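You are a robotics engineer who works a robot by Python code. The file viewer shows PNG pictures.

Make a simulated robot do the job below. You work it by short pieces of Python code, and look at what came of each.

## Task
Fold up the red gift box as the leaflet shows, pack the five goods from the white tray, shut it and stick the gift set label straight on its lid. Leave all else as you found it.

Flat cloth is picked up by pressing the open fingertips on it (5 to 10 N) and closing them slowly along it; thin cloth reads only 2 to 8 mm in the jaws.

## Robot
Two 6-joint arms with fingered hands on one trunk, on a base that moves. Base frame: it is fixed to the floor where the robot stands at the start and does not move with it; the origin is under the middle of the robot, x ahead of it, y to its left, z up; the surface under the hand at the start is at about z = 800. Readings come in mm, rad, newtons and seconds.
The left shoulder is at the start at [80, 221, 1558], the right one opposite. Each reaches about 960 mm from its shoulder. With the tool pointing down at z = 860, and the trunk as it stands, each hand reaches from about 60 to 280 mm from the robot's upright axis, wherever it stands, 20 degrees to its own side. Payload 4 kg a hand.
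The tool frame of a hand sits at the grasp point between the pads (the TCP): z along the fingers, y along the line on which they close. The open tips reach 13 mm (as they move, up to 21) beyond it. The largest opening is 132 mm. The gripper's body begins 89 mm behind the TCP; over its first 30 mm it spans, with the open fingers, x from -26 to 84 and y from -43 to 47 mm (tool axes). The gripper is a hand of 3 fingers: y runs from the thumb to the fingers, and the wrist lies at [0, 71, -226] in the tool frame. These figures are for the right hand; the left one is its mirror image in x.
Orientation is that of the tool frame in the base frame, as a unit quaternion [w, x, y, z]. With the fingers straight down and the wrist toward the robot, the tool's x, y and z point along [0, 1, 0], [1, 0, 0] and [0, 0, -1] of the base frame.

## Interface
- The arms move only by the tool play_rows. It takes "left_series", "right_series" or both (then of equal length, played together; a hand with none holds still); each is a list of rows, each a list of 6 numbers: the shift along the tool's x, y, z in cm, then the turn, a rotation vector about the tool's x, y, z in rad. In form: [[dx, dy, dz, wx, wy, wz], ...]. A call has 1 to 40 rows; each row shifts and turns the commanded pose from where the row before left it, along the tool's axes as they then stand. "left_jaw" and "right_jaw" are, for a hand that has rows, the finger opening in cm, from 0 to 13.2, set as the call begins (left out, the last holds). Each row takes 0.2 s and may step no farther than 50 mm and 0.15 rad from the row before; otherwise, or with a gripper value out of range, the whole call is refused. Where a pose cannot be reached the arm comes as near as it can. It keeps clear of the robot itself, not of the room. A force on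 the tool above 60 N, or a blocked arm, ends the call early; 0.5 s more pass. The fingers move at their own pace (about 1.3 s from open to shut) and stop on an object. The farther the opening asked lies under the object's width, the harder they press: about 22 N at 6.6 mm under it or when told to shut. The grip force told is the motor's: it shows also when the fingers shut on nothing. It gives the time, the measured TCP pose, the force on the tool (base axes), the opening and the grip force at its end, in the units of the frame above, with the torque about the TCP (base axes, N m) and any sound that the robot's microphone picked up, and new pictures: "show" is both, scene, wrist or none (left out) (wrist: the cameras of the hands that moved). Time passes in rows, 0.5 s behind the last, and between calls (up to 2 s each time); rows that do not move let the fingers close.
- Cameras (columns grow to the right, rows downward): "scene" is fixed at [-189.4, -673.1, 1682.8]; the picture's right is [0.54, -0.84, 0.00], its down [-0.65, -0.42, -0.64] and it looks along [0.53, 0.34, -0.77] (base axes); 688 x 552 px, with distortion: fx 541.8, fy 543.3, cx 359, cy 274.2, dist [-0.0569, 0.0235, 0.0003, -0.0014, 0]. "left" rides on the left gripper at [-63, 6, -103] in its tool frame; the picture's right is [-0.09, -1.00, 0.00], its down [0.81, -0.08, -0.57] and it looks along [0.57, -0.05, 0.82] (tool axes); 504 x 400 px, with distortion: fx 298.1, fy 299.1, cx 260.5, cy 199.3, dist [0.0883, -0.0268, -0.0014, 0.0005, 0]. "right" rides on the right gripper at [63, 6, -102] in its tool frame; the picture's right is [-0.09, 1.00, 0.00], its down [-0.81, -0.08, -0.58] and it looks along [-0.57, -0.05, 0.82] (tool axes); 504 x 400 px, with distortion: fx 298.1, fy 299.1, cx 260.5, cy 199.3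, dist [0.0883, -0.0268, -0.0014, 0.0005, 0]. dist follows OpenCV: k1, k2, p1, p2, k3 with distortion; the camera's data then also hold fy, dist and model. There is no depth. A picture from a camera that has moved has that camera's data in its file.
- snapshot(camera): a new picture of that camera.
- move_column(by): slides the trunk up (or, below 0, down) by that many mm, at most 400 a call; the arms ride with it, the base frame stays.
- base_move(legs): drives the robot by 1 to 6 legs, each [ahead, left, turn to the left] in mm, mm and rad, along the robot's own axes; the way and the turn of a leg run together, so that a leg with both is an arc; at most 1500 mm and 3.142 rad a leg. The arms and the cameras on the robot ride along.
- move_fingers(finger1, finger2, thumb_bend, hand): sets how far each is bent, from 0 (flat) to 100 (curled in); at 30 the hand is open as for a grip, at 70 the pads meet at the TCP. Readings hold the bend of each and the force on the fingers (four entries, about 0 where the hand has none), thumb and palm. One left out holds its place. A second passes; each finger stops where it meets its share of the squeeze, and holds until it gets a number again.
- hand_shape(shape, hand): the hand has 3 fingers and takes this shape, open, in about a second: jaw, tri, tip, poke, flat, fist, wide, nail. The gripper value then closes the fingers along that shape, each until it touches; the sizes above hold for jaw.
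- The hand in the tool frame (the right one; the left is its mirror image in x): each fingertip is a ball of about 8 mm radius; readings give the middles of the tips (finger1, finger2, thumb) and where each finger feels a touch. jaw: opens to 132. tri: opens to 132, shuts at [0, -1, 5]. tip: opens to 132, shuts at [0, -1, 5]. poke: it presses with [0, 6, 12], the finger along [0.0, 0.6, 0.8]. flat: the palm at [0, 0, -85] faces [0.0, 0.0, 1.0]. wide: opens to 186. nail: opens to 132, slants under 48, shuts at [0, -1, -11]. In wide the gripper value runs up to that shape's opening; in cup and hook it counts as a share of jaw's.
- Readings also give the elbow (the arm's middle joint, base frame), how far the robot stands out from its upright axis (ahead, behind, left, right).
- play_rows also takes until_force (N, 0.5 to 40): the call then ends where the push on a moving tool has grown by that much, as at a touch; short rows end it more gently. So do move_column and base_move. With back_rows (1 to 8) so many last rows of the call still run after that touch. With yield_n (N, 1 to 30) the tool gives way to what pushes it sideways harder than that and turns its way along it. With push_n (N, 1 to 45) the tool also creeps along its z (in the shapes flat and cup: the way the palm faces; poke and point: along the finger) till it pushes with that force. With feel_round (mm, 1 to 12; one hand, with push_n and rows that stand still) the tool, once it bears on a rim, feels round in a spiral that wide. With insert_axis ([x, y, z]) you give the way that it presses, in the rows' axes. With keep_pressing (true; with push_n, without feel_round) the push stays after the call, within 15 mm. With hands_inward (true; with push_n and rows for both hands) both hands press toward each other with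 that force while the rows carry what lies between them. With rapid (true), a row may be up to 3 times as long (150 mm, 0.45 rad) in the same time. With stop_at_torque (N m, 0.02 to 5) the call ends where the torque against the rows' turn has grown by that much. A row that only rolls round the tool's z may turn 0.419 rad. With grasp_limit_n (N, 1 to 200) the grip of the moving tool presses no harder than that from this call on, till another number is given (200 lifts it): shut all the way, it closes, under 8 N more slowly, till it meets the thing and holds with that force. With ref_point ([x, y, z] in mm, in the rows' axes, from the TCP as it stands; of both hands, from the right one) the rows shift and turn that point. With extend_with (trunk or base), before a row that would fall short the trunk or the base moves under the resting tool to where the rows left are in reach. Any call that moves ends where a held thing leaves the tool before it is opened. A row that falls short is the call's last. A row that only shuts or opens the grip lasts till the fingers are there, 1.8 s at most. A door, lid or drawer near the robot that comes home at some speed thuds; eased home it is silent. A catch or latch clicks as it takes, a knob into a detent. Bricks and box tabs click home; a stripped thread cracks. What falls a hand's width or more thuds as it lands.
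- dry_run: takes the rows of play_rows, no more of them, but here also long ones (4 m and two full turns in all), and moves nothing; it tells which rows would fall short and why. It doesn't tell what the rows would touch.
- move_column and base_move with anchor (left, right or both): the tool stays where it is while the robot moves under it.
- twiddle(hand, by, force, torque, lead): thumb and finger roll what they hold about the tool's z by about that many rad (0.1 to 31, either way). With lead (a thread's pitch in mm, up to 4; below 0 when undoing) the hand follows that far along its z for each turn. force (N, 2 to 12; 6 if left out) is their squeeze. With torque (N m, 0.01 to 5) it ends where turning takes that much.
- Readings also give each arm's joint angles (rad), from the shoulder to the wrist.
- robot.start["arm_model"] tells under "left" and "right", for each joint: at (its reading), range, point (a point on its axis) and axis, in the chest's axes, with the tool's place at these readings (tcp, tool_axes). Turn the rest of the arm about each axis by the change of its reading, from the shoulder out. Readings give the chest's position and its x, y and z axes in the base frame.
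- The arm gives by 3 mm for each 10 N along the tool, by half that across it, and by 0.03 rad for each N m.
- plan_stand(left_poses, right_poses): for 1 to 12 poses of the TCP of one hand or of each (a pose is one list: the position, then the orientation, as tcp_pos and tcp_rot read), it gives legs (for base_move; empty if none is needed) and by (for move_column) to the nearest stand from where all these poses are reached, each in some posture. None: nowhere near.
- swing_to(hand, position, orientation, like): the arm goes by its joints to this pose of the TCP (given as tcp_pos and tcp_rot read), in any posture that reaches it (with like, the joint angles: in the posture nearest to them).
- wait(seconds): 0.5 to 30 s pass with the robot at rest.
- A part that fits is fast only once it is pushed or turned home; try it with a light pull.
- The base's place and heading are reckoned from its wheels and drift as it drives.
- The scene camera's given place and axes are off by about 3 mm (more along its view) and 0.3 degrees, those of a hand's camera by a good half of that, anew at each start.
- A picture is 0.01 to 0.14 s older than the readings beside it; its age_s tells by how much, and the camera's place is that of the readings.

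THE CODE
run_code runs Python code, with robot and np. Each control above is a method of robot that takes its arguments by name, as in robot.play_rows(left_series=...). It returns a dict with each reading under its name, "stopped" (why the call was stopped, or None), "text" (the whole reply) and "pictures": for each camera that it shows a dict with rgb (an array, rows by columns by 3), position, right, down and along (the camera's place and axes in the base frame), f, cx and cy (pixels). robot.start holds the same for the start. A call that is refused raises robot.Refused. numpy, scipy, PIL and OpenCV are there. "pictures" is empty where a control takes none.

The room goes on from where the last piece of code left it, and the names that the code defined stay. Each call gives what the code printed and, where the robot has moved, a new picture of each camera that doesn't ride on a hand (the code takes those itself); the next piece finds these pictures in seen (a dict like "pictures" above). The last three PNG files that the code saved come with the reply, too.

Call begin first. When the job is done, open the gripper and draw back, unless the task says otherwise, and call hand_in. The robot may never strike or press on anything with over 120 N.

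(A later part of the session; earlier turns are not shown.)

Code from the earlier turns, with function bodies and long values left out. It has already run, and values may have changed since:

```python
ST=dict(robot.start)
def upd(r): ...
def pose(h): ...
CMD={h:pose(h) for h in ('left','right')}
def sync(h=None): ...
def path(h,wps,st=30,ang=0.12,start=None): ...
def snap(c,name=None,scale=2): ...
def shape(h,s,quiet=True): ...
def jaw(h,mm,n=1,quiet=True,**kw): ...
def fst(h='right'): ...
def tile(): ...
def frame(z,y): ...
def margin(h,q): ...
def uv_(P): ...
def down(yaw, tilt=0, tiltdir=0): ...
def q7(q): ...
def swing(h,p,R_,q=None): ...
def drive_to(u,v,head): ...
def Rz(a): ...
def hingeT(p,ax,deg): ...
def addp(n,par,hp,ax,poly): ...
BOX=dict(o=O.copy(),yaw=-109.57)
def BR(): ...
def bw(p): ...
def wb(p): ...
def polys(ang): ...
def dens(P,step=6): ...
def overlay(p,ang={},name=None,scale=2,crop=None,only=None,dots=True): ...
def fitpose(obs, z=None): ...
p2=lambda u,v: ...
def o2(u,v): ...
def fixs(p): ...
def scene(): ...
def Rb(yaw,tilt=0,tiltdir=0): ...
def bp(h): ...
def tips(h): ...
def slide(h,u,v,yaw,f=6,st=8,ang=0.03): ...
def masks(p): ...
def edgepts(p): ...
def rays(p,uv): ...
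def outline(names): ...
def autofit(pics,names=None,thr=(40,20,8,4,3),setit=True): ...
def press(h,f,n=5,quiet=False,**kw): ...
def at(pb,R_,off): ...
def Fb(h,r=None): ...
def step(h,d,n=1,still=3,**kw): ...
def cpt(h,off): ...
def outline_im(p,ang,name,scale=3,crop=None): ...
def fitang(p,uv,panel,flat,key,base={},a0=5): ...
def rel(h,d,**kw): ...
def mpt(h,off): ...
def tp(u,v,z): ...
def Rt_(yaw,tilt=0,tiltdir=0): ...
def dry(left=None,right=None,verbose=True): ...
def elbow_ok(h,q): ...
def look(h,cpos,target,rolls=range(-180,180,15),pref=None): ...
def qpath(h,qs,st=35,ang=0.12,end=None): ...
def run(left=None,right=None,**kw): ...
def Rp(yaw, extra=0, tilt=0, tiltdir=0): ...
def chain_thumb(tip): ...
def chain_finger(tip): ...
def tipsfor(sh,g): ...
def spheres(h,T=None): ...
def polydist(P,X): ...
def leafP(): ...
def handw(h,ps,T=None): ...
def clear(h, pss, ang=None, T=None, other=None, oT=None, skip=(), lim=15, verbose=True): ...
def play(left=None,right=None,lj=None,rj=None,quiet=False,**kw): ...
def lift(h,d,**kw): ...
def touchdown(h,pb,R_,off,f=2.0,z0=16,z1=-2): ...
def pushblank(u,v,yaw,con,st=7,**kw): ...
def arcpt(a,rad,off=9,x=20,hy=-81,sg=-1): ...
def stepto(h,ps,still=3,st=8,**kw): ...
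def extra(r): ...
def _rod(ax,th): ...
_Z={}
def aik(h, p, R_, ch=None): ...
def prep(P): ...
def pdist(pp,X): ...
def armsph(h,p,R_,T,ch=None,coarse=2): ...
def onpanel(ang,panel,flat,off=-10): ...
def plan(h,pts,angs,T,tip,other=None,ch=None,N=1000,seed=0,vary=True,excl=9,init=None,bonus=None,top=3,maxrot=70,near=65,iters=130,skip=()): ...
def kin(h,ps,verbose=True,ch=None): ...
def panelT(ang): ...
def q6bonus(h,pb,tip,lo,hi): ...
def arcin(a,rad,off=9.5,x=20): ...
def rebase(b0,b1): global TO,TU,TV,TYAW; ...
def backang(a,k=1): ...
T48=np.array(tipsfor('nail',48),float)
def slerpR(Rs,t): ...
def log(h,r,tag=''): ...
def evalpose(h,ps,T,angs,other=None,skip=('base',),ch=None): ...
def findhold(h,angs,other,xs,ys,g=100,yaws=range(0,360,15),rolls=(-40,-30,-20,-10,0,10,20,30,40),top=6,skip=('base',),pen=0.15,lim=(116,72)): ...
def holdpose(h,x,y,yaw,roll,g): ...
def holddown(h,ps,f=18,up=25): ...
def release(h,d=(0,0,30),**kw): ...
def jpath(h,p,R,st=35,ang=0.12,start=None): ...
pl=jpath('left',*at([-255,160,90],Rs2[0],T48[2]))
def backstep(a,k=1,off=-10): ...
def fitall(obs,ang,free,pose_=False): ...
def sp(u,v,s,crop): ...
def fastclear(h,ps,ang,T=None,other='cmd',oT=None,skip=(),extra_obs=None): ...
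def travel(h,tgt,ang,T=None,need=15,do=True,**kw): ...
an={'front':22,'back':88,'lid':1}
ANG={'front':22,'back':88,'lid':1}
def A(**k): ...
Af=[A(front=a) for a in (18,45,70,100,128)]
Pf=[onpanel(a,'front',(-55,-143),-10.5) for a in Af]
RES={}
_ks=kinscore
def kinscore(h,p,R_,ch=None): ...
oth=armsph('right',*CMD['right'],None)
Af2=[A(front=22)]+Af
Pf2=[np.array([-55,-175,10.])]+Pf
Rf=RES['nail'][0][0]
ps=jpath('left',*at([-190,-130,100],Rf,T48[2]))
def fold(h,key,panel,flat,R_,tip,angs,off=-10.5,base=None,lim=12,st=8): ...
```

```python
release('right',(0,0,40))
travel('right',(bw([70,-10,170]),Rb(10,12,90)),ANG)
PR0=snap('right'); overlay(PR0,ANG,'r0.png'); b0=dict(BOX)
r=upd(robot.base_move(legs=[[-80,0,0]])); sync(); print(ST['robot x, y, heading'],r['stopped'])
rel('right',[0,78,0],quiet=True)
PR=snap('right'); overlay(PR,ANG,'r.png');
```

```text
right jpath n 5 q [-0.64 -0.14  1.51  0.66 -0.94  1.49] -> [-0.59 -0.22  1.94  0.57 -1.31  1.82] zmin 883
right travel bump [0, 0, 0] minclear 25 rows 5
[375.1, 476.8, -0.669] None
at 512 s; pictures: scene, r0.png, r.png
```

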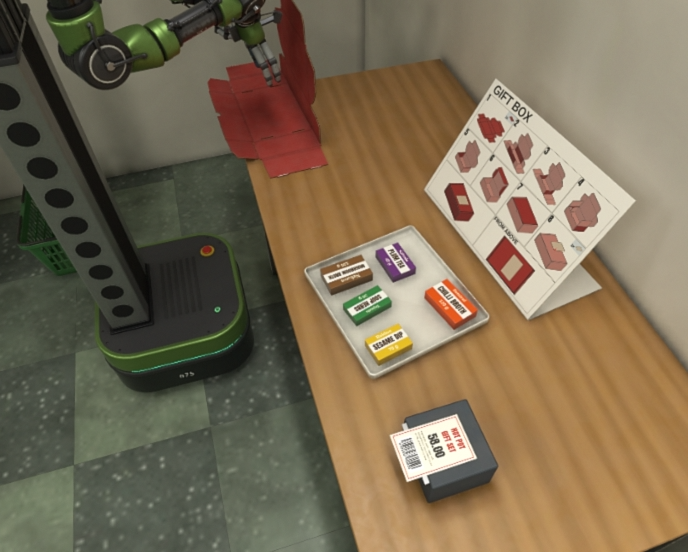

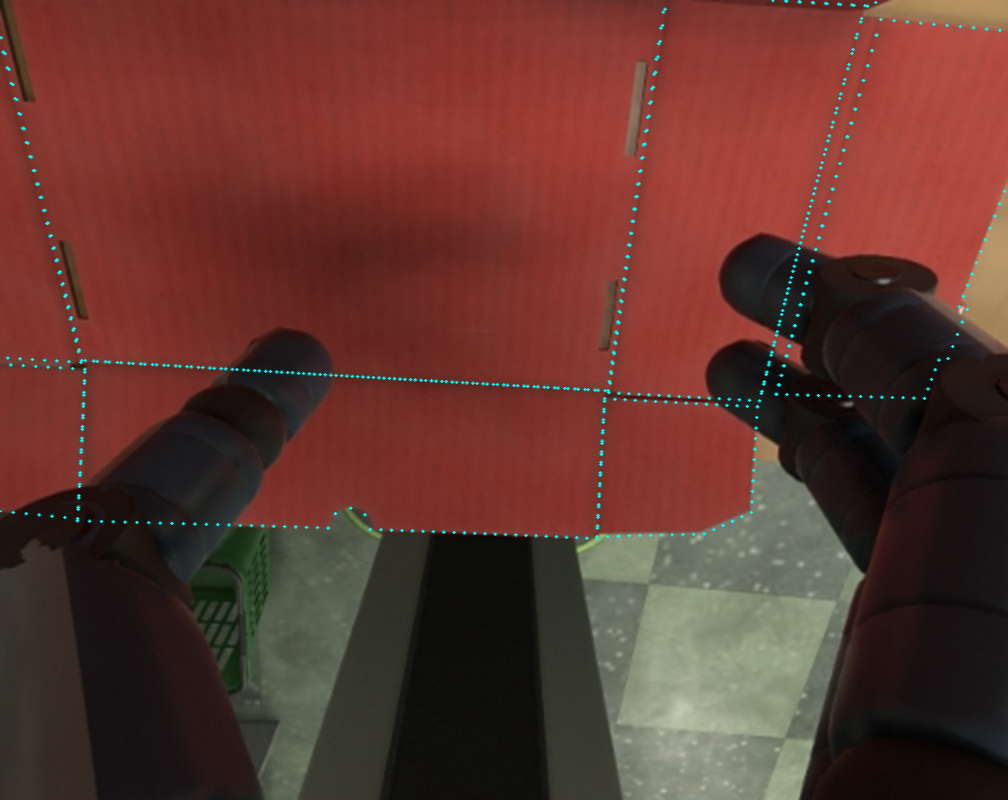

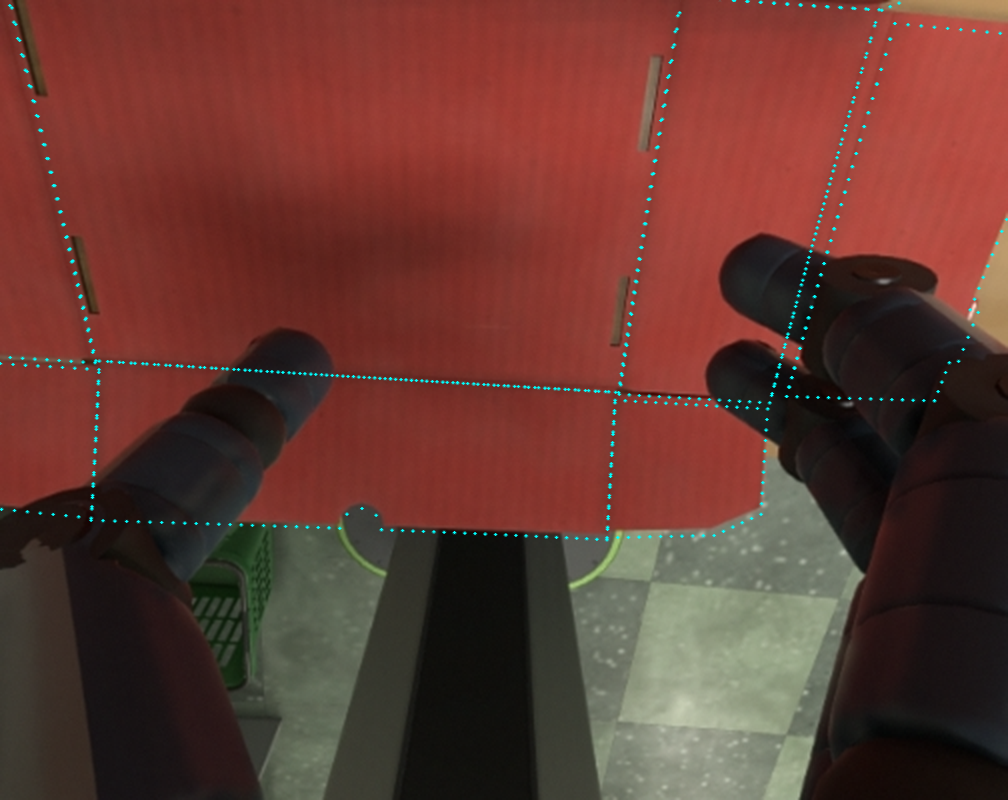

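```python
fitpose([(PR0,p2(642,62),(119,61,0)),(PR0,p2(631,155),(119,27,0)),(PR0,p2(613,281),(119,-27,0)),(PR0,p2(604,349),(119,-61,0)),(PR0,p2(29,101),(-119,27,0)),(PR0,p2(65,241),(-119,-27,0)),(PR0,p2(82,318),(-119,-61,0))]); b0=dict(BOX)
fitpose([(PR,p2(656,57),(119,61,0)),(PR,p2(644,151),(119,27,0)),(PR,p2(625,278),(119,-27,0)),(PR,p2(616,345),(119,-61,0)),(PR,p2(41,95),(-119,27,0)),(PR,p2(76,236),(-119,-27,0)),(PR,p2(93,313),(-119,-61,0))]); rebase(b0,dict(BOX))
hp=holdpose('right',45,15,15,20,80)
travel('right',(hp[0]+[0,0,35],hp[1]),ANG); holddown('right',hp,20)
oth=armsph('right',*CMD['right'],None)
RES['nail']=plan('left',Pf2,Af2,T48,T48[2],oth,N=100,init=Rf,top=2,iters=90,vary=False); Rf=RES['nail'][0][0]
travel('left',at([-100,-165,70],Rf,T48[2]),ANG)
pl=path('left',[at([-55,-175,10],Rf,T48[2])],st=20); print(fastclear('left',pl,ANG).min(0).round()); run(left=pl,quiet=True)
an=fold('left','front','front',(-55,-143),Rf,T48[2],(14,30,45,60,75,90,105,120))
overlay(snap('left'),an,'l0.png')
upd(robot.wait(seconds=5))
fold('left','front','front',(-55,-143),Rf,T48[2],(108,96,84,72))
overlay(snap('left'),A(front=88),'l.png'); overlay(scene(),A(front=88),'s.png',4,(190,0,430,190));
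```

```text
{'o': array([774.96820142, 272.17433232, 802.        ]), 'yaw': np.float64(-125.20210661653205)} [ 1.  -1.6 -0.2 -0.4  0.   0.9 -0.2  1.9 -0.4 -1.3 -0.6  0.8  0.3  1.2]
{'o': array([777.60245993, 271.20234123, 802.        ]), 'yaw': np.float64(-125.1995793600472)} [ 0.7 -1.5 -0.5 -0.6 -0.5  0.5 -1.1  2.1  0.4 -1.3  0.1  0.5  0.6  1.1]
rebase [ 2.6 -1.   0. ] 0.0 robot [ 210. -340.]
right jpath n 5 q [-0.49 -0.04  1.73  0.6  -1.35  1.73] -> [-0.51  0.05  1.28  0.7  -0.98  1.35] zmin 852
right travel bump [0, 0, 0] minclear 22 rows 5
right holds [ 2.01 -2.5  19.1 ] [0.1, 5.8, 0.1, 0.0, 13.1, 0.0] [[88.6, 42.9, 16.7], [94.3, 20.7, 9.2], [-3.3, 8.6, 10.7]] None
score 28.6 {'kin': 40.3, 'table': 46.7, 'leaf': 556.6, 'box': 25.3, 'other': 34.7} z [ 0.24  0.69 -0.69] [ 0.24  0.69 -0.69] y [-0.24  0.73  0.64] [-0.24  0.73  0.64] thumb [ 0.03  0.99 -0.12] [ 0.03  0.99 -0.12]
score 28.6 {'kin': 39.4, 'table': 46.4, 'leaf': 557.1, 'box': 25.1, 'other': 35.2} z [ 0.27  0.69 -0.68] [ 0.27  0.69 -0.68] y [-0.24  0.73  0.64] [-0.24  0.73  0.64] thumb [ 0.05  0.99 -0.11] [ 0.05  0.99 -0.11]
left jpath n 37 q [ 0.88  0.04  1.08  1.36 -1.29  2.65] -> [ 0.25 -0.62  1.86  0.37 -1.28 -0.29] zmin 808
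left travel bump [0, 0, 0] minclear 37 rows 37
[ 48. 618.  15.  92. 999.]
14 tip [ -56.1 -145.2    6.2] F [ 0.25 -0.06 -0.01] ff [0.1, 0.1, 0.0, 0.0] oF [ 1.11 -2.79 19.99] [] 
30 tip [ -57.  -143.2   21.4] F [-0.01 -0.11 -1.09] ff [0.0, 0.1, 1.0, 0.0] oF [ 0.8  -2.75 19.54] [] 
45 tip [ -56.7 -135.3   34.8] F [-0.31 -0.69 -2.97] ff [0.0, 0.1, 2.6, 0.1] oF [ 0.86 -3.09 19.62] [] 
60 tip [ -56.9 -124.7   48.2] F [-0.35 -1.93 -4.83] ff [0.1, 0.0, 4.3, 0.0] oF [ 0.77 -2.29 19.87] [] 
75 tip [ -56.3 -109.    57.4] F [-0.45 -3.13 -3.82] ff [0.0, 0.0, 4.0, 0.0] oF [ 0.64 -1.43 19.3 ] [] 
90 tip [-56.6 -94.1  63.8] F [-0.72 -3.69 -3.02] ff [0.1, 0.0, 3.7, 0.0] oF [ 1.64 -1.11 19.16] [] 
105 tip [-56.1 -77.6  63.6] F [ 0.3  -4.34 -1.33] ff [0.0, 0.1, 3.9, 0.1] oF [ 0.86 -0.84 20.07] [] 
120 tip [-55.3 -62.   60.9] F [ 0.7  -4.86  0.26] ff [0.0, 0.0, 4.4, 0.0] oF [ 1.54 -0.43 18.72] [] 
108 tip [-57.  -73.9  63. ] F [ 0.05 -1.09  1.27] ff [0.0, 0.0, 1.2, 0.0] oF [ 1.15 -0.97 19.37] [] 
96 tip [-55.3 -86.5  62.5] F [ 0.09 -0.34  0.04] ff [0.0, 0.0, 0.3, 0.0] oF [ 1.19 -0.85 19.73] [] 
84 tip [-56.2 -99.6  60.2] F [0.01 0.21 0.1 ] ff [0.1, 0.0, 0.0, 0.1] oF [ 1.13 -1.37 20.22] [] 
72 tip [ -57.1 -112.2   56.2] F [ 0.17 -0.27 -0.28] ff [0.0, 0.0, 0.1, 0.0] oF [ 1.16 -1.13 19.98] []
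at 550 s; pictures: scene, l0.png, l.png, s.png
```

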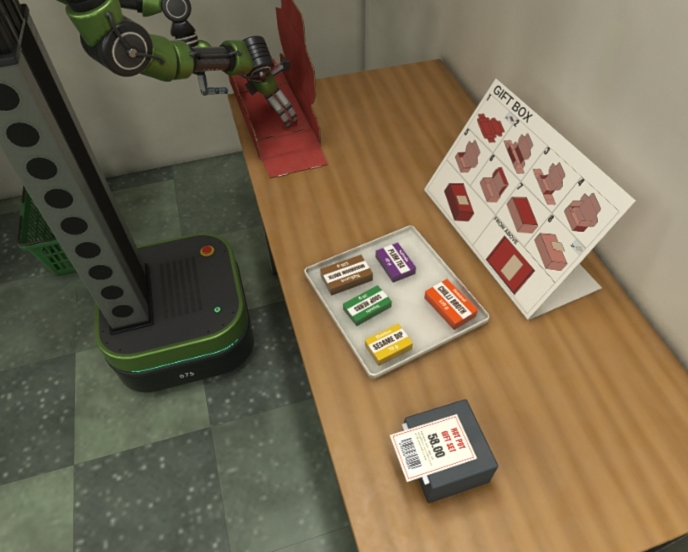

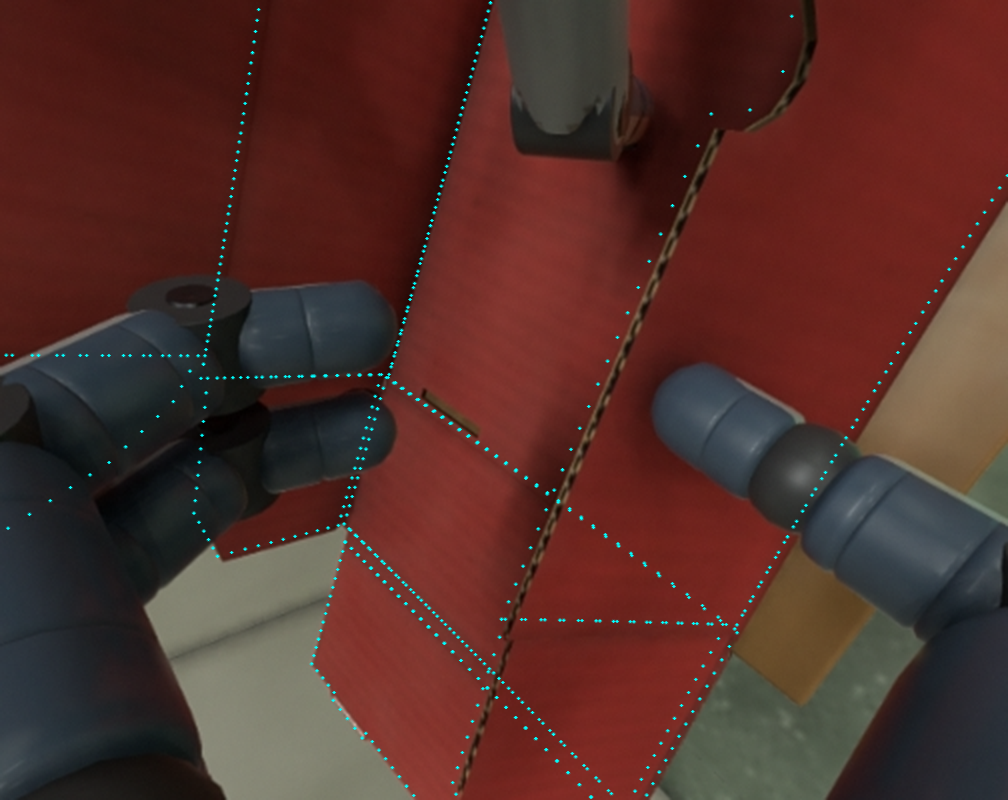

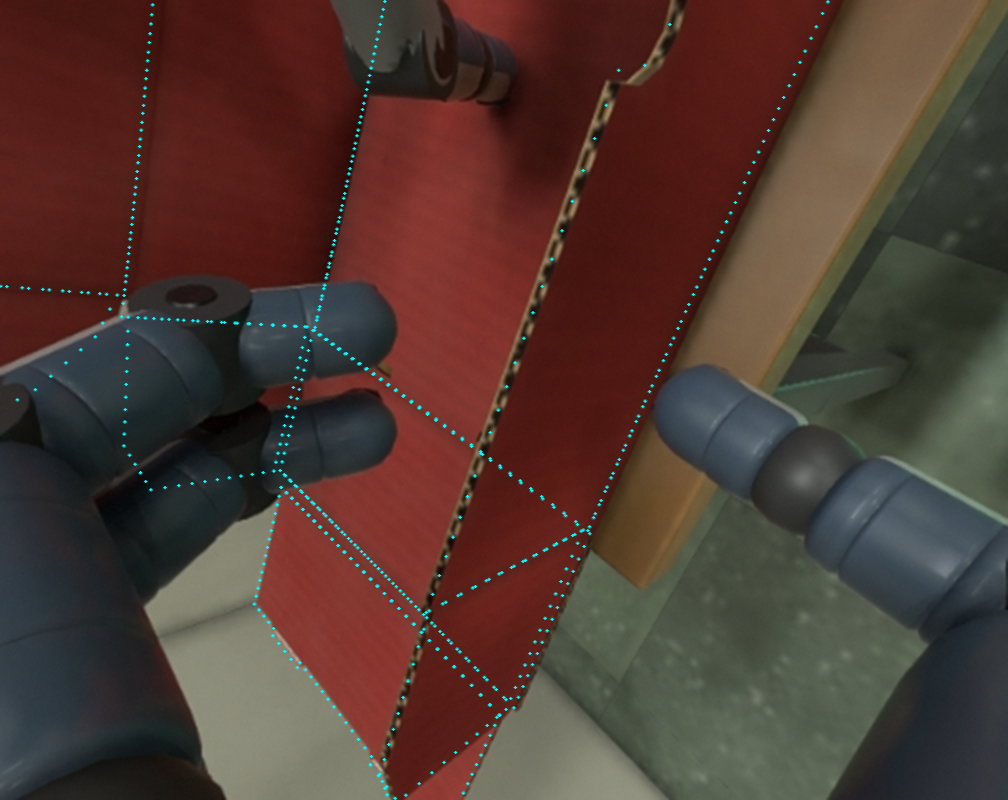

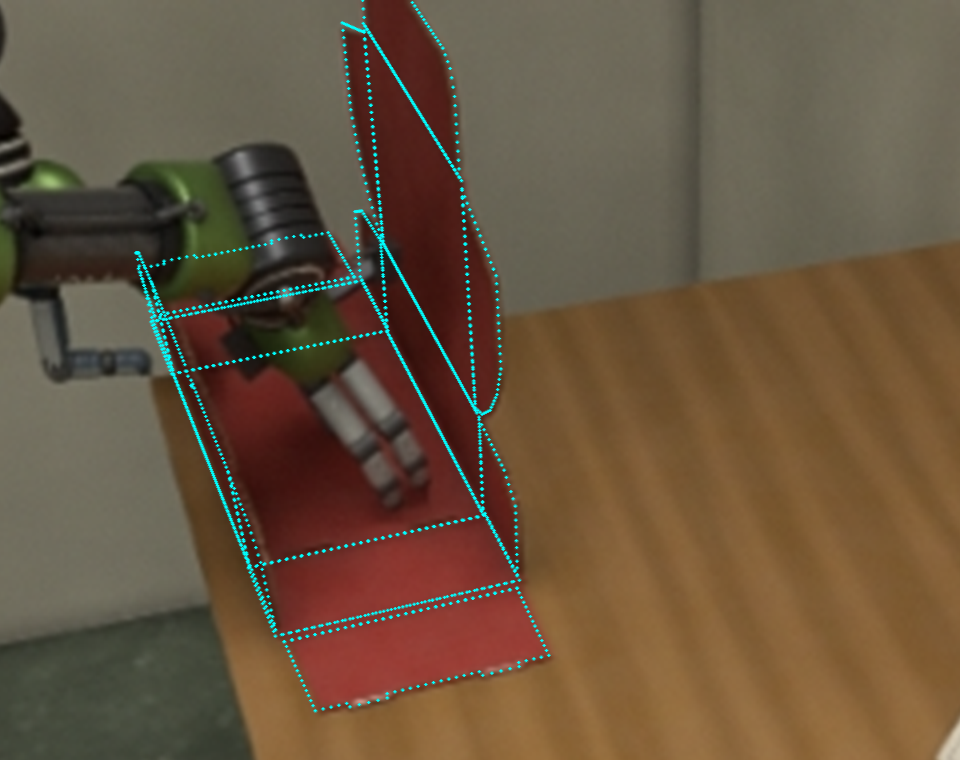

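```python
ANG['front']=89
TWd=np.array(tipsfor('wide',186),float)
oth=armsph('right',*CMD['right'],None)
AE=(-12,30,60,90,125)
Ab=[A(ebL=max(a,0)) for a in AE]; Pb=[onpanel(A(ebL=a),'ebL',(-181,113),-10) for a in AE]; print(np.round(Pb))
Afe=[A(efL=max(a,0),ebL=95) for a in AE]; Pfe=[onpanel(A(efL=a),'efL',(-181,-113),-10) for a in AE]; print(np.round(Pfe))
Rb_=plan('left',Pb,Ab,TWd,TWd[2],oth,N=700,top=3,iters=120,vary=False)
Rf_=plan('left',Pfe,Afe,TWd,TWd[2],oth,N=700,top=3,iters=120,vary=False)
```

```text
[[-178.  104.   31.]
 [-178.   61.   33.]
 [-160.   36.   34.]
 [-132.   23.   34.]
 [ -96.   28.   34.]]
[[-178. -104.   32.]
 [-178.  -61.   32.]
 [-160.  -35.   33.]
 [-132.  -23.   33.]
 [ -96.  -28.   33.]]
score 28.8 {'kin': 42.4, 'table': 85.3, 'leaf': 574.4, 'box': 29.2, 'other': 71.5} z [ 0.15 -0.54 -0.83] [ 0.15 -0.54 -0.83] y [-0.53 -0.75  0.39] [-0.53 -0.75  0.39] thumb [ 0.41 -0.06 -0.91] [ 0.41 -0.06 -0.91]
score 28.5 {'kin': 30.2, 'table': 80.7, 'leaf': 577.4, 'box': 25.2, 'other': 66.6} z [ 0.86 -0.26 -0.44] [ 0.86 -0.26 -0.44] y [ 0.25 -0.55  0.8 ] [ 0.25 -0.55  0.8 ] thumb [ 0.6   0.07 -0.8 ] [ 0.6   0.07 -0.8 ]
score 21.6 {'kin': 19.3, 'table': 75.5, 'leaf': 578.6, 'box': 18.5, 'other': 72.3} z [ 0.26  0.72 -0.64] [ 0.26  0.72 -0.64] y [-0.72  0.58  0.37] [-0.72  0.58  0.37] thumb [ 0.6   0.31 -0.74] [ 0.6   0.31 -0.74]
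score 28.8 {'kin': 40.5, 'table': 79.6, 'leaf': 600.1, 'box': 31.6, 'other': 65.7} z [ 0.3  -0.49 -0.82] [ 0.3  -0.49 -0.82] y [-0.54 -0.79  0.28] [-0.54 -0.79  0.28] thumb [ 0.54 -0.   -0.84] [ 0.54 -0.   -0.84]
score 28.8 {'kin': 40.3, 'table': 82.6, 'leaf': 599.0, 'box': 30.0, 'other': 64.2} z [-0.03 -0.27 -0.96] [-0.03 -0.27 -0.96] y [-0.88 -0.46  0.16] [-0.88 -0.46  0.16] thumb [ 0.43  0.01 -0.9 ] [ 0.43  0.01 -0.9 ]
score 28.7 {'kin': 39.7, 'table': 84.5, 'leaf': 599.0, 'box': 27.2, 'other': 63.6} z [-0.06  0.45 -0.89] [-0.06  0.45 -0.89] y [-0.81  0.49  0.31] [-0.81  0.49  0.31] thumb [ 0.37  0.12 -0.92] [ 0.37  0.12 -0.92]
at 550 s; pictures: none, as the robot has not moved
```

```python
lift('left',[-20,-30,70])
travel('left',(bw([-230,-90,190]),Rf),ANG) if False else None
Re=Rb_[0][0]
lift('left',[-60,20,50])
shape('left','wide'); upd(robot.wait(seconds=0.5)); fst('left')
travel('left',at([-240,60,110],Re,TWd[2]),ANG)
pl=path('left',[at([-225,108,50],Re,TWd[2]),at(Pb[0],Re,TWd[2])],st=20); print(fastclear('left',pl,ANG).min(0).round()); kin('left',pl); run(left=pl,quiet=True)
an=fold('left','ebL','ebL',(-181,113),Re,TWd[2],(5,25,45,65,85,105,127),off=-9.5)
overlay(snap('right'),an,'r.png')
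upd(robot.wait(seconds=5))
fold('left','ebL','ebL',(-181,113),Re,TWd[2],(112,98,80,60),off=-9.5)
overlay(snap('left'),A(ebL=95),'l.png'); overlay(scene(),A(ebL=95),'s.png',4,(190,0,430,190));
```

```text
t=551.9 stop=None
 l p=[762.5 422.7 968.3] dcmd=[-24.  -13.6 -22.4] dang=0.000 F=[-1.5, 0.3, -0.5] gap=48.0 ff=[0.1, 0.0, 0.0, 0.0, 0.0, 0.1]
 r p=[768.5 224.7 818.3] dcmd=[ 1.7  0.8 -0.1] dang=0.010 F=[-1.1, 0.2, 19.8] gap=79.2 ff=[0.0, 5.4, 0.1, 0.1, 13.5, 0.1]
  left hand out of reach, approached as far as the arm can: row 2 (row 2: the arm would meet the robot's body; short by 10.0 mm and 0.0 rad)
  right_still pressing with: 20
  right_touch: [None, [-15.9, 50.2, 14.1], [-5.9, -54.1, 12.8]]
  left joints allow a turn about the tool's z of: [2.793, 0.0]
Traceback (most recent call last):
  File "code43", line 66, in lift
    r=go(h,tgt,quiet=True,**kw)
  File "code6", line 62, in go
    return play(**{h:ps,h[0]+'j':jaw},**kw)
  File "code43", line 62, in play
    return _play2(left,right,lj,rj,quiet,**kw)
  File "code23", line 16, in play
    raise Exception('fell short')
Exception: fell short
at 552 s; pictures: scene
```

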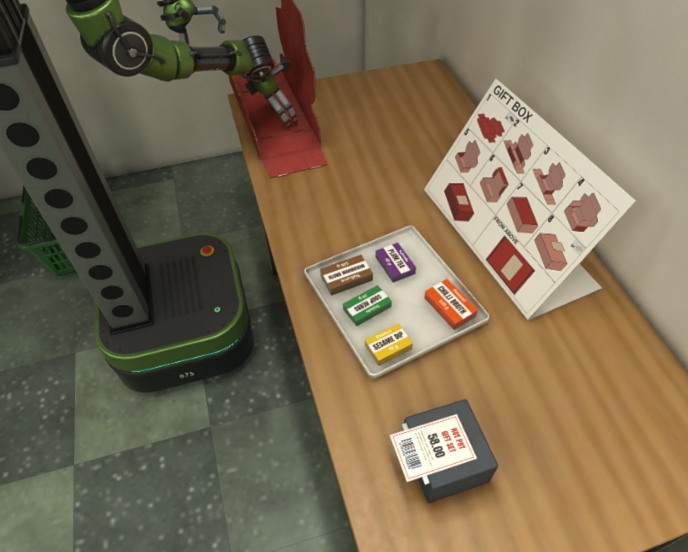

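```python
print(tips('left'),aik('left',*pose('left'))[2].round(),kinscore('left',pose('left')[0][None],pose('left')[1][None])[0])
def go(h,*wps,st=30,ang=0.12,jaw=None,force=False,**kw):
    ps=path(h,wps,st,ang); kw.pop('silent',None)
    return run(**{h:ps,h[0]+'j':jaw},**kw)
rel('left',[0,70,0],quiet=True); rel('left',[-70,20,0],quiet=True); print(tips('left'))
Re=Rb_[0][0]
print(fastclear('left',[CMD['left']],ANG,TWd).round())
```

```text
[[-113.5  -84.1  198.8]
 [-136.6  -83.7  190.5]
 [-109.9 -131.7  152.9]] [[ -96.  173. -333.]] [-6.87329086]
[[-183.9    5.3  198.5]
 [-206.9    5.7  190.2]
 [-180.2  -42.3  152.6]]
[[116. 687.  40. 155. 999.]]
at 555 s; pictures: scene
```

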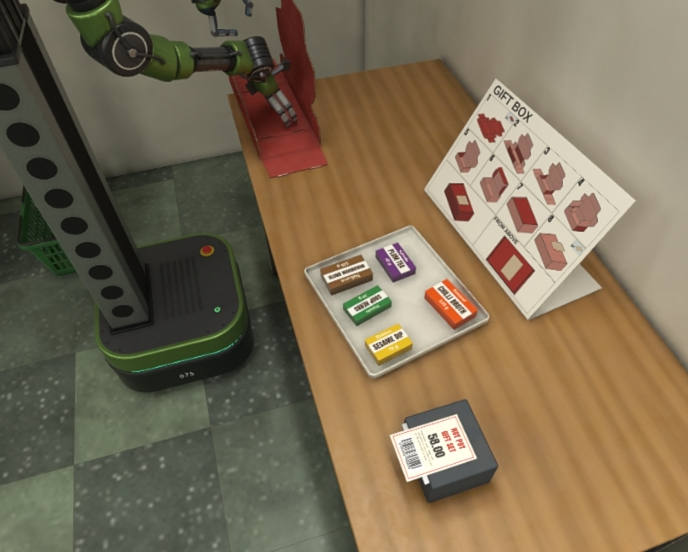

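```python
shape('left','wide'); upd(robot.wait(seconds=0.5)); fst('left')
travel('left',at([-240,60,110],Re,TWd[2]),ANG)
pl=path('left',[at([-225,108,50],Re,TWd[2]),at(Pb[0],Re,TWd[2])],st=20); print(fastclear('left',pl,ANG).min(0).round()); kin('left',pl); run(left=pl,quiet=True)
an=fold('left','ebL','ebL',(-181,113),Re,TWd[2],(5,25,45,65,85,105,127),off=-9.5)
overlay(snap('right'),an,'r.png')
upd(robot.wait(seconds=5))
fold('left','ebL','ebL',(-181,113),Re,TWd[2],(112,98,80,60),off=-9.5)
overlay(snap('left'),A(ebL=95),'l.png'); overlay(scene(),A(ebL=95),'s.png',4,(190,0,430,190));
```

```text
wide 184.5 0.1 [2.0, 1.0, 23.0] [[-11.7, 102.6, -13.0], [13.0, 102.2, -12.9], [0.6, -101.6, -13.1]] [0.0, 0.1, 0.0, 0.0, 0.0, 0.1]
left jpath n 26 q [ 0.45 -0.3   1.92  0.34 -1.7  -0.35] -> [ 0.53  0.21  1.34  0.46 -1.69  2.31] zmin 913
left travel bump [0, 0, 0] minclear 40 rows 26
[ 64. 624.  14. 176. 999.]
left kin min 37.1 at 0/7 q [ 0.51  0.24  1.25  0.46 -1.64  2.3 ] slack 44 maxjump 0.13 end [ 0.37  0.33  0.93  0.48 -1.36  2.32]
5 tip [-179.1   86.2   32.5] F [0.19 0.45 0.1 ] ff [0.0, 0.0, 0.3, 0.0] oF [ 2.52 -2.67 19.33] [] 
25 tip [-179.7   66.6   34.1] F [-0.33  1.43 -0.05] ff [0.0, 0.0, 1.9, 0.0] oF [ 1.19 -2.7  18.78] [] 
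45 tip [-169.8   52.5   35.5] F [-0.67  1.94 -0.3 ] ff [0.0, 0.1, 3.0, 0.0] oF [ 0.77 -2.77 20.34] [] 
65 tip [-154.9   33.8   36.1] F [-1.86  2.39  0.45] ff [0.1, 0.1, 2.4, 0.1] oF [ 0.42 -2.16 20.47] [] 
85 tip [-135.2   26.2   34.2] F [-1.18  0.51  0.06] ff [0.0, 0.0, 0.8, 0.1] oF [ 0.29 -1.73 19.53] [] 
105 tip [-113.6   25.2   34.4] F [-0.93 -0.08 -0.32] ff [0.0, 0.1, 0.7, 0.0] oF [ 0.19 -1.67 19.7 ] [] 
127 tip [-93.1  32.8  34.3] F [-0.89 -0.38 -0.37] ff [0.1, 0.1, 1.1, 0.1] oF [-0.08 -1.72 19.59] [] 
112 tip [-106.    26.4   36. ] F [-0.34 -0.29  0.06] ff [0.0, 0.0, 0.4, 0.1] oF [ 0.08 -1.99 19.87] [] 
98 tip [-120.6   23.5   36.2] F [ 0.25 -0.01 -0.06] ff [0.0, 0.1, 0.0, 0.0] oF [-0.4  -1.49 19.49] [] 
80 tip [-138.4   27.9   34.2] F [-0.27 -0.15 -0.05] ff [0.0, 0.1, 0.0, 0.0] oF [ 0.24 -1.81 19.9 ] [] 
60 tip [-157.4   38.6   33.8] F [-0.25 -0.01 -0.32] ff [0.1, 0.0, 0.0, 0.1] oF [-0.42 -1.58 19.61] []
at 587 s; pictures: scene, r.png, l.png, s.png
```

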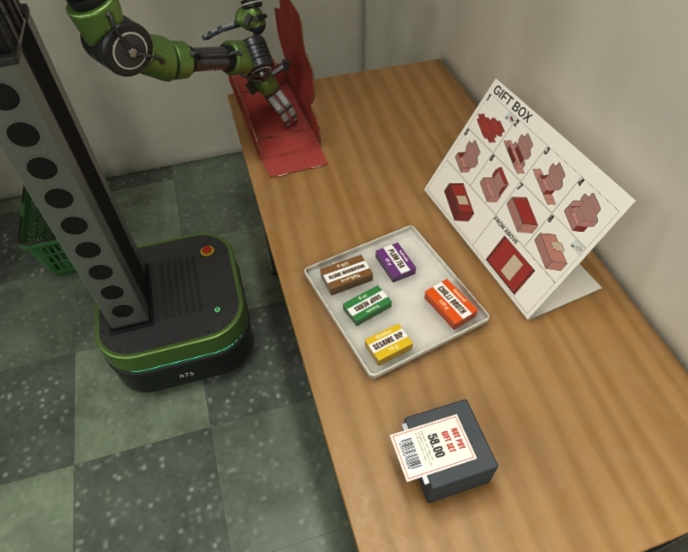

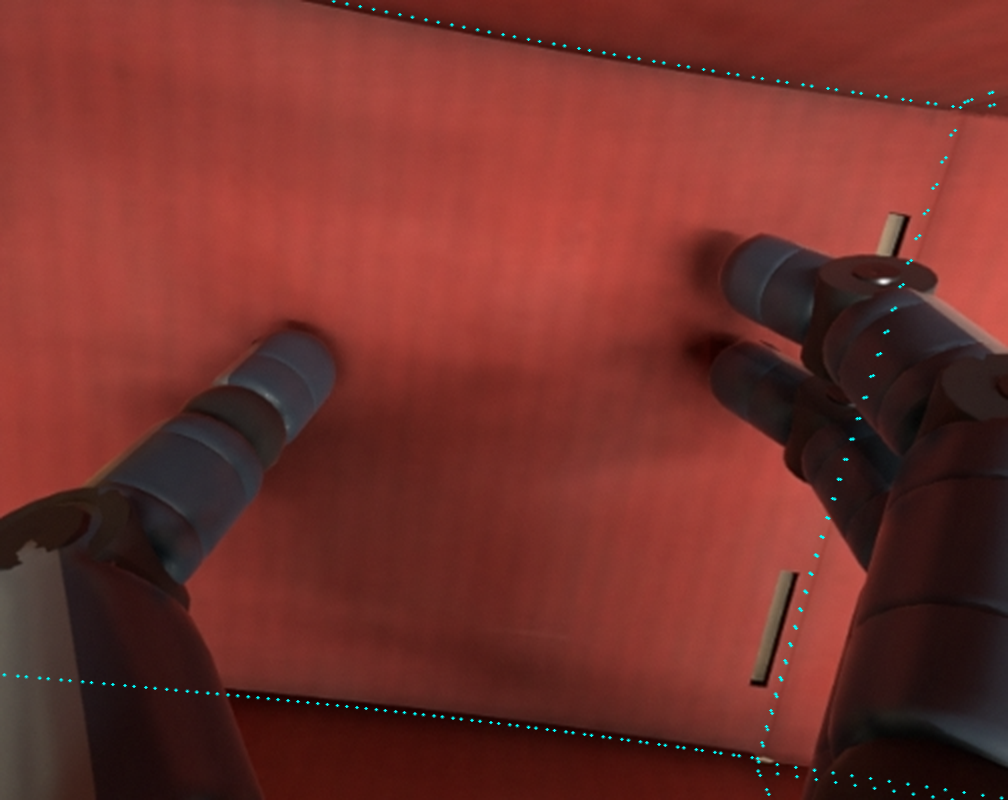

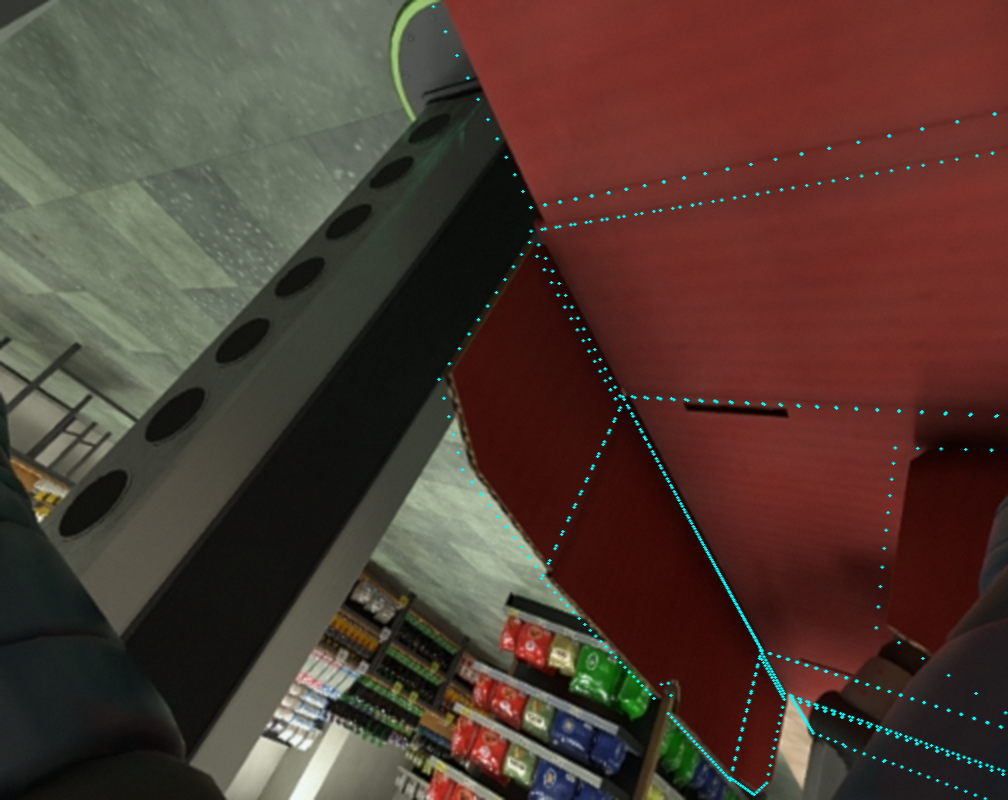

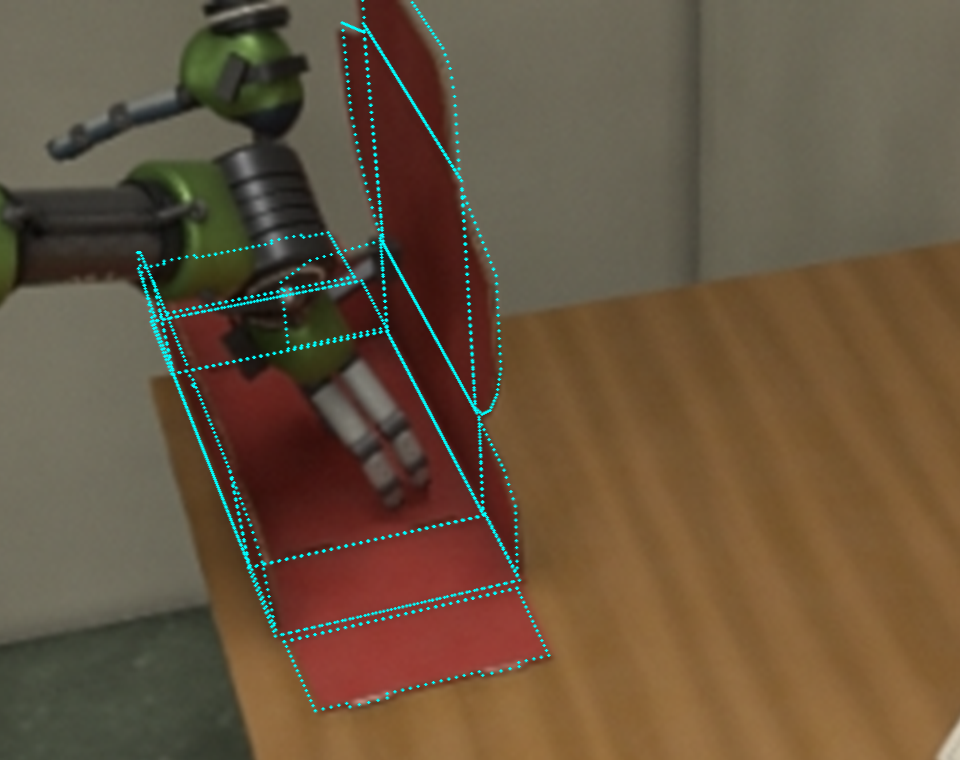

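```python
ANG.update(ebL=96,back=90)
pl=path('left',[at([-228,0,50],Re,TWd[2]),at([-228,-108,45],Re,TWd[2]),at(Pfe[0],Re,TWd[2])],st=20); print(fastclear('left',pl,ANG).min(0).round()); kin('left',pl); run(left=pl,quiet=True)
an=fold('left','efL','efL',(-181,-113),Re,TWd[2],(5,25,45,65,85,105,126),off=-9.5)
upd(robot.wait(seconds=5))
fold('left','efL','efL',(-181,-113),Re,TWd[2],(112,98,80,60),off=-9.5)
ANG.update(efL=95)
lift('left',[-50,0,60])
p,R_,q=look('left',bw([-150,-30,290]),bw([-105,0,30]))
travel('left',(p,R_),ANG)
PL=snap('left'); overlay(PL,ANG,'l.png',2.5);
```

```text
[ 56. 645.  11. 144. 999.]
left kin min 35.2 at 9/13 q [ 0.75 -0.16  1.57  0.41 -1.66  2.05] slack 99 maxjump 0.05 end [ 0.6  -0.22  1.58  0.44 -1.55  2.16]
5 tip [-176.1  -84.8   32.4] F [-0.02 -0.26  0.06] ff [0.0, 0.0, 0.6, 0.0] oF [ 0.97 -2.11 20.18] [] 
25 tip [-176.   -64.8   32.9] F [-0.06 -1.19 -0.21] ff [0.0, 0.1, 1.0, 0.1] oF [ 0.24 -1.33 19.48] [] 
45 tip [-165.9  -39.8   33.4] F [-0.27 -1.11 -0.14] ff [0.1, 0.1, 0.8, 0.0] oF [ 0.87 -1.34 19.31] [] 
65 tip [-152.   -28.6   33.3] F [-0.74 -0.46  0.1 ] ff [0.1, 0.0, 0.9, 0.0] oF [ 0.12 -1.66 19.2 ] [] 
85 tip [-133.6  -20.3   34.2] F [-0.63 -0.16 -0.02] ff [0.1, 0.1, 0.6, 0.0] oF [ 1.22 -1.18 20.  ] [] 
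105 tip [-114.   -18.7   34.2] F [-0.57  0.05  0.22] ff [0.1, 0.0, 0.6, 0.1] oF [ 0.03 -1.58 19.81] [] 
126 tip [-91.  -21.5  36.2] F [-0.55  0.15  0.08] ff [0.1, 0.0, 0.7, 0.0] oF [ 0.76 -1.6  19.93] [] 
112 tip [-104.7  -21.2   33.9] F [-0.45  0.28  0.18] ff [0.0, 0.0, 0.3, 0.1] oF [ 0.22 -1.24 18.99] [] 
98 tip [-121.5  -24.2   33.3] F [-0.14  0.25 -0.06] ff [0.0, 0.0, 0.1, 0.1] oF [ 0.91 -1.49 19.82] [] 
80 tip [-140.7  -25.6   33.3] F [ 0.08 -0.04  0.3 ] ff [0.0, 0.0, 0.0, 0.1] oF [-0.12 -1.22 19.29] [] 
60 tip [-158.7  -36.8   35.1] F [-0.33 -0.17 -0.24] ff [0.0, 0.0, 0.0, 0.0] oF [ 0.72 -1.27 19.3 ] [] 
look roll -105 [-136.  -12.  173.] [-0.29  0.47 -0.83]
left jpath n 12 q [ 0.58 -0.06  1.61  0.45 -1.72  2.27] -> [-0.11 -0.5   2.    0.2  -0.52  2.22] zmin 899
left travel bump [0, 0, 0] minclear 20 rows 12
at 616 s; pictures: scene, l.png
```

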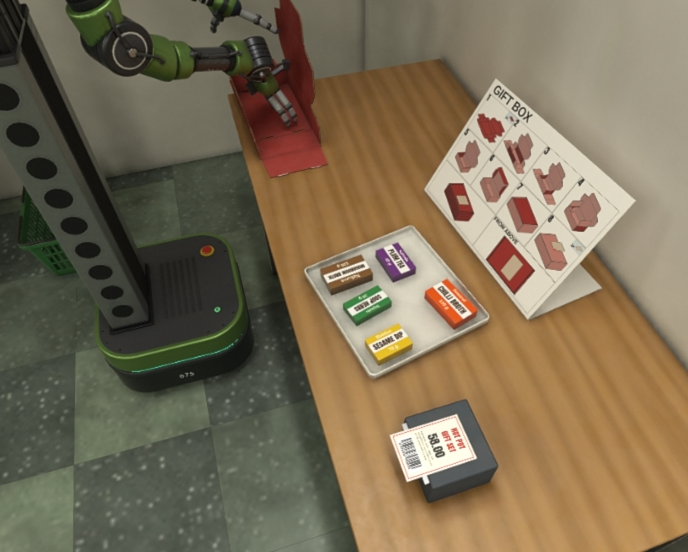

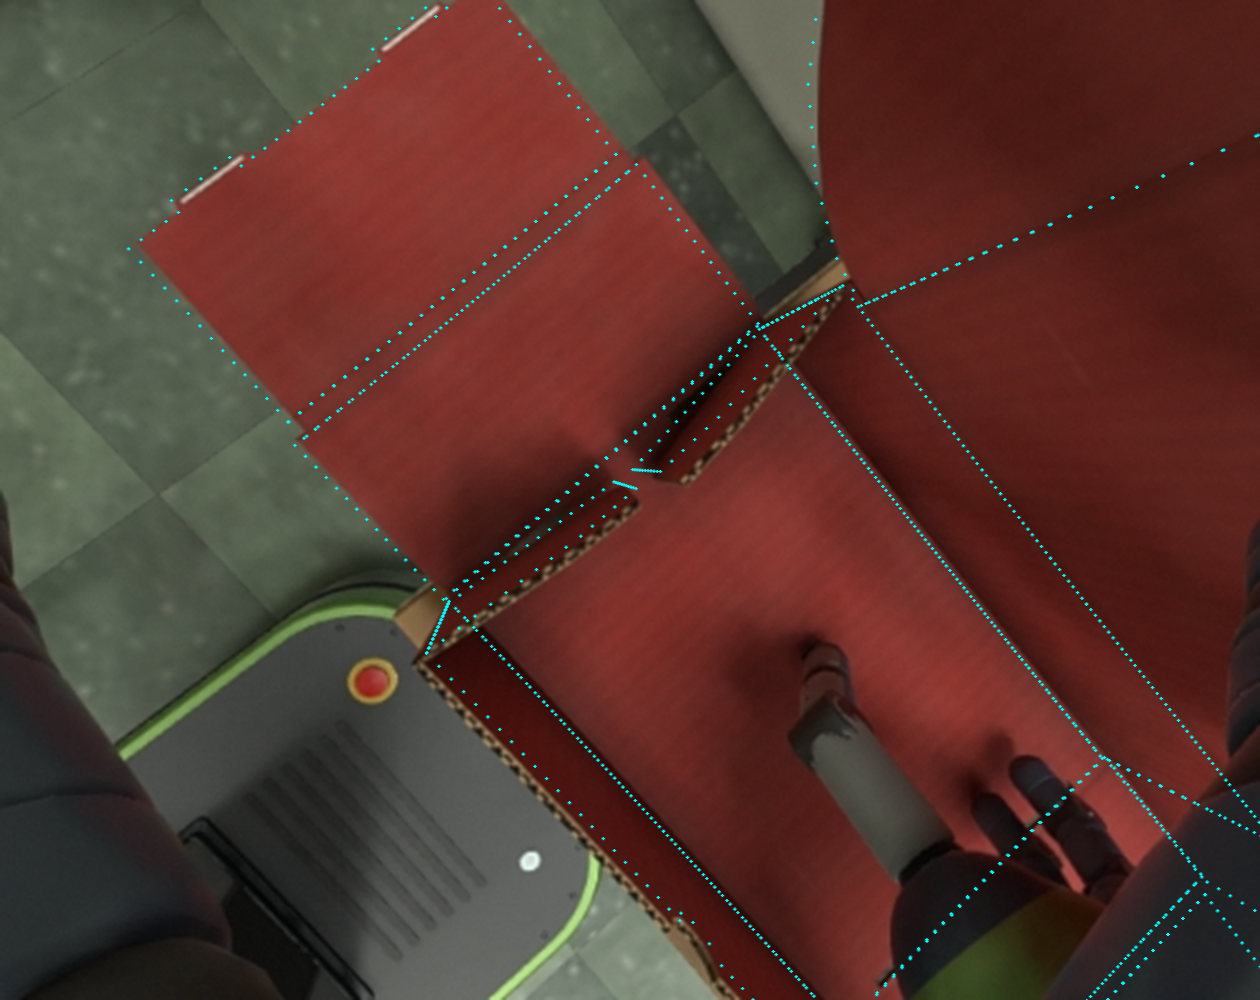

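```python
ANG.update(ebL=101,efL=99,front=87)
o_=findhold('left',[ANG],None,(-35,-20),(-5,10),g=60,yaws=list(range(135,226,15)),rolls=(-25,-20,-15,-10,0),pen=0.1,top=4)
_,x,y,yaw,roll,_=o_[0]; hpl=holdpose('left',x,y,yaw,roll,60); T60=tipsfor('jaw',60)
oth=armsph('left',*hpl,T60)
Ab=[A(ebR=max(a,0)) for a in AE]; Pb=[onpanel(A(ebR=a),'ebR',(181,113),-10) for a in AE]
Afe=[A(efR=max(a,0),ebR=98) for a in AE]; Pfe=[onpanel(A(efR=a),'efR',(181,-113),-10) for a in AE]
Rb_=plan('right',Pb+Pfe,Ab+Afe,TWd,TWd[2],oth,N=700,top=3,iters=90,vary=False)
```

```text
23.5 (-20, -5, 165, -15, {'kin': 85, 'box': 26, 'table': 28, 'leaf': 480})
23.5 (-20, -5, 195, -15, {'kin': 62, 'box': 26, 'table': 28, 'leaf': 460})
23.5 (-20, -5, 210, -15, {'kin': 47, 'box': 27, 'table': 28, 'leaf': 456})
23.2 (-20, -5, 150, -15, {'kin': 67, 'box': 25, 'table': 28, 'leaf': 486})
score 28.7 {'kin': 38.9, 'table': 73.3, 'leaf': 203.0, 'box': 27.4, 'other': 39.5} z [-0.25 -0.46 -0.85] [-0.25 -0.46 -0.85] y [ 0.59 -0.77  0.24] [ 0.59 -0.77  0.24] thumb [-0.52  0.02 -0.85] [-0.52  0.02 -0.85]
score 28.4 {'kin': 27.0, 'table': 68.8, 'leaf': 227.6, 'box': 25.2, 'other': 42.9} z [-0.96 -0.15 -0.22] [-0.96 -0.15 -0.22] y [-0.14 -0.43  0.89] [-0.14 -0.43  0.89] thumb [-0.75  0.11 -0.66] [-0.75  0.11 -0.66]
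score 26.6 {'kin': 25.9, 'table': 64.8, 'leaf': 233.3, 'box': 23.2, 'other': 43.7} z [-0.99 -0.   -0.12] [-0.99 -0.   -0.12] y [-0.11 -0.37  0.92] [-0.11 -0.37  0.92] thumb [-0.78  0.19 -0.59] [-0.78  0.19 -0.59]
at 616 s; pictures: none, as the robot has not moved
```

```python
Re=Rb_[0][0]
release('right',(0,-5,60)); lift('right',[60,-10,70])
travel('right',(bw([260,-20,170]),Rb(0,10,120)),ANG)
shape('right','wide')
lift('left',[-30,-40,20]); shape('left','jaw'); jaw('left',60)
travel('left',(hpl[0]+BR()@[0,-10,110],hpl[1]),ANG); holddown('left',hpl,18)
travel('right',at([240,60,110],Re,TWd[2]),ANG)
PR=snap('right'); overlay(PR,ANG,'r.png'); overlay(snap('left'),ANG,'l.png');
```

```text
right jpath n 6 q [-0.37 -0.1   1.73  0.67 -1.3   1.43] -> [ 0.13 -0.12  1.82  0.81 -1.68  1.43] zmin 953
right travel bump [0, 0, 0] minclear 31 rows 6
left jpath n 11 q [ 0.04 -0.62  2.13  0.43 -0.57  1.93] -> [-0.14 -0.18  1.76  0.67 -1.41  1.36] zmin 926
left travel bump [0, 0, 0] minclear 34 rows 11
left holds [-2.58 -3.29 20.1 ] [0.0, 2.3, 0.1, 0.0, 17.8, 0.1] [[-50.2, 20.1, 18.5], [-55.9, -2.5, 12.3], [20.5, -9.1, 12.8]] None
right jpath n 11 q [ 0.13 -0.12  1.82  0.81 -1.68  1.43] -> [ 0.2   0.12  1.39  0.63 -1.52  2.43] zmin 925
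right travel bump [0, 0, 0] minclear 37 rows 11
at 638 s; pictures: scene, r.png, l.png
```

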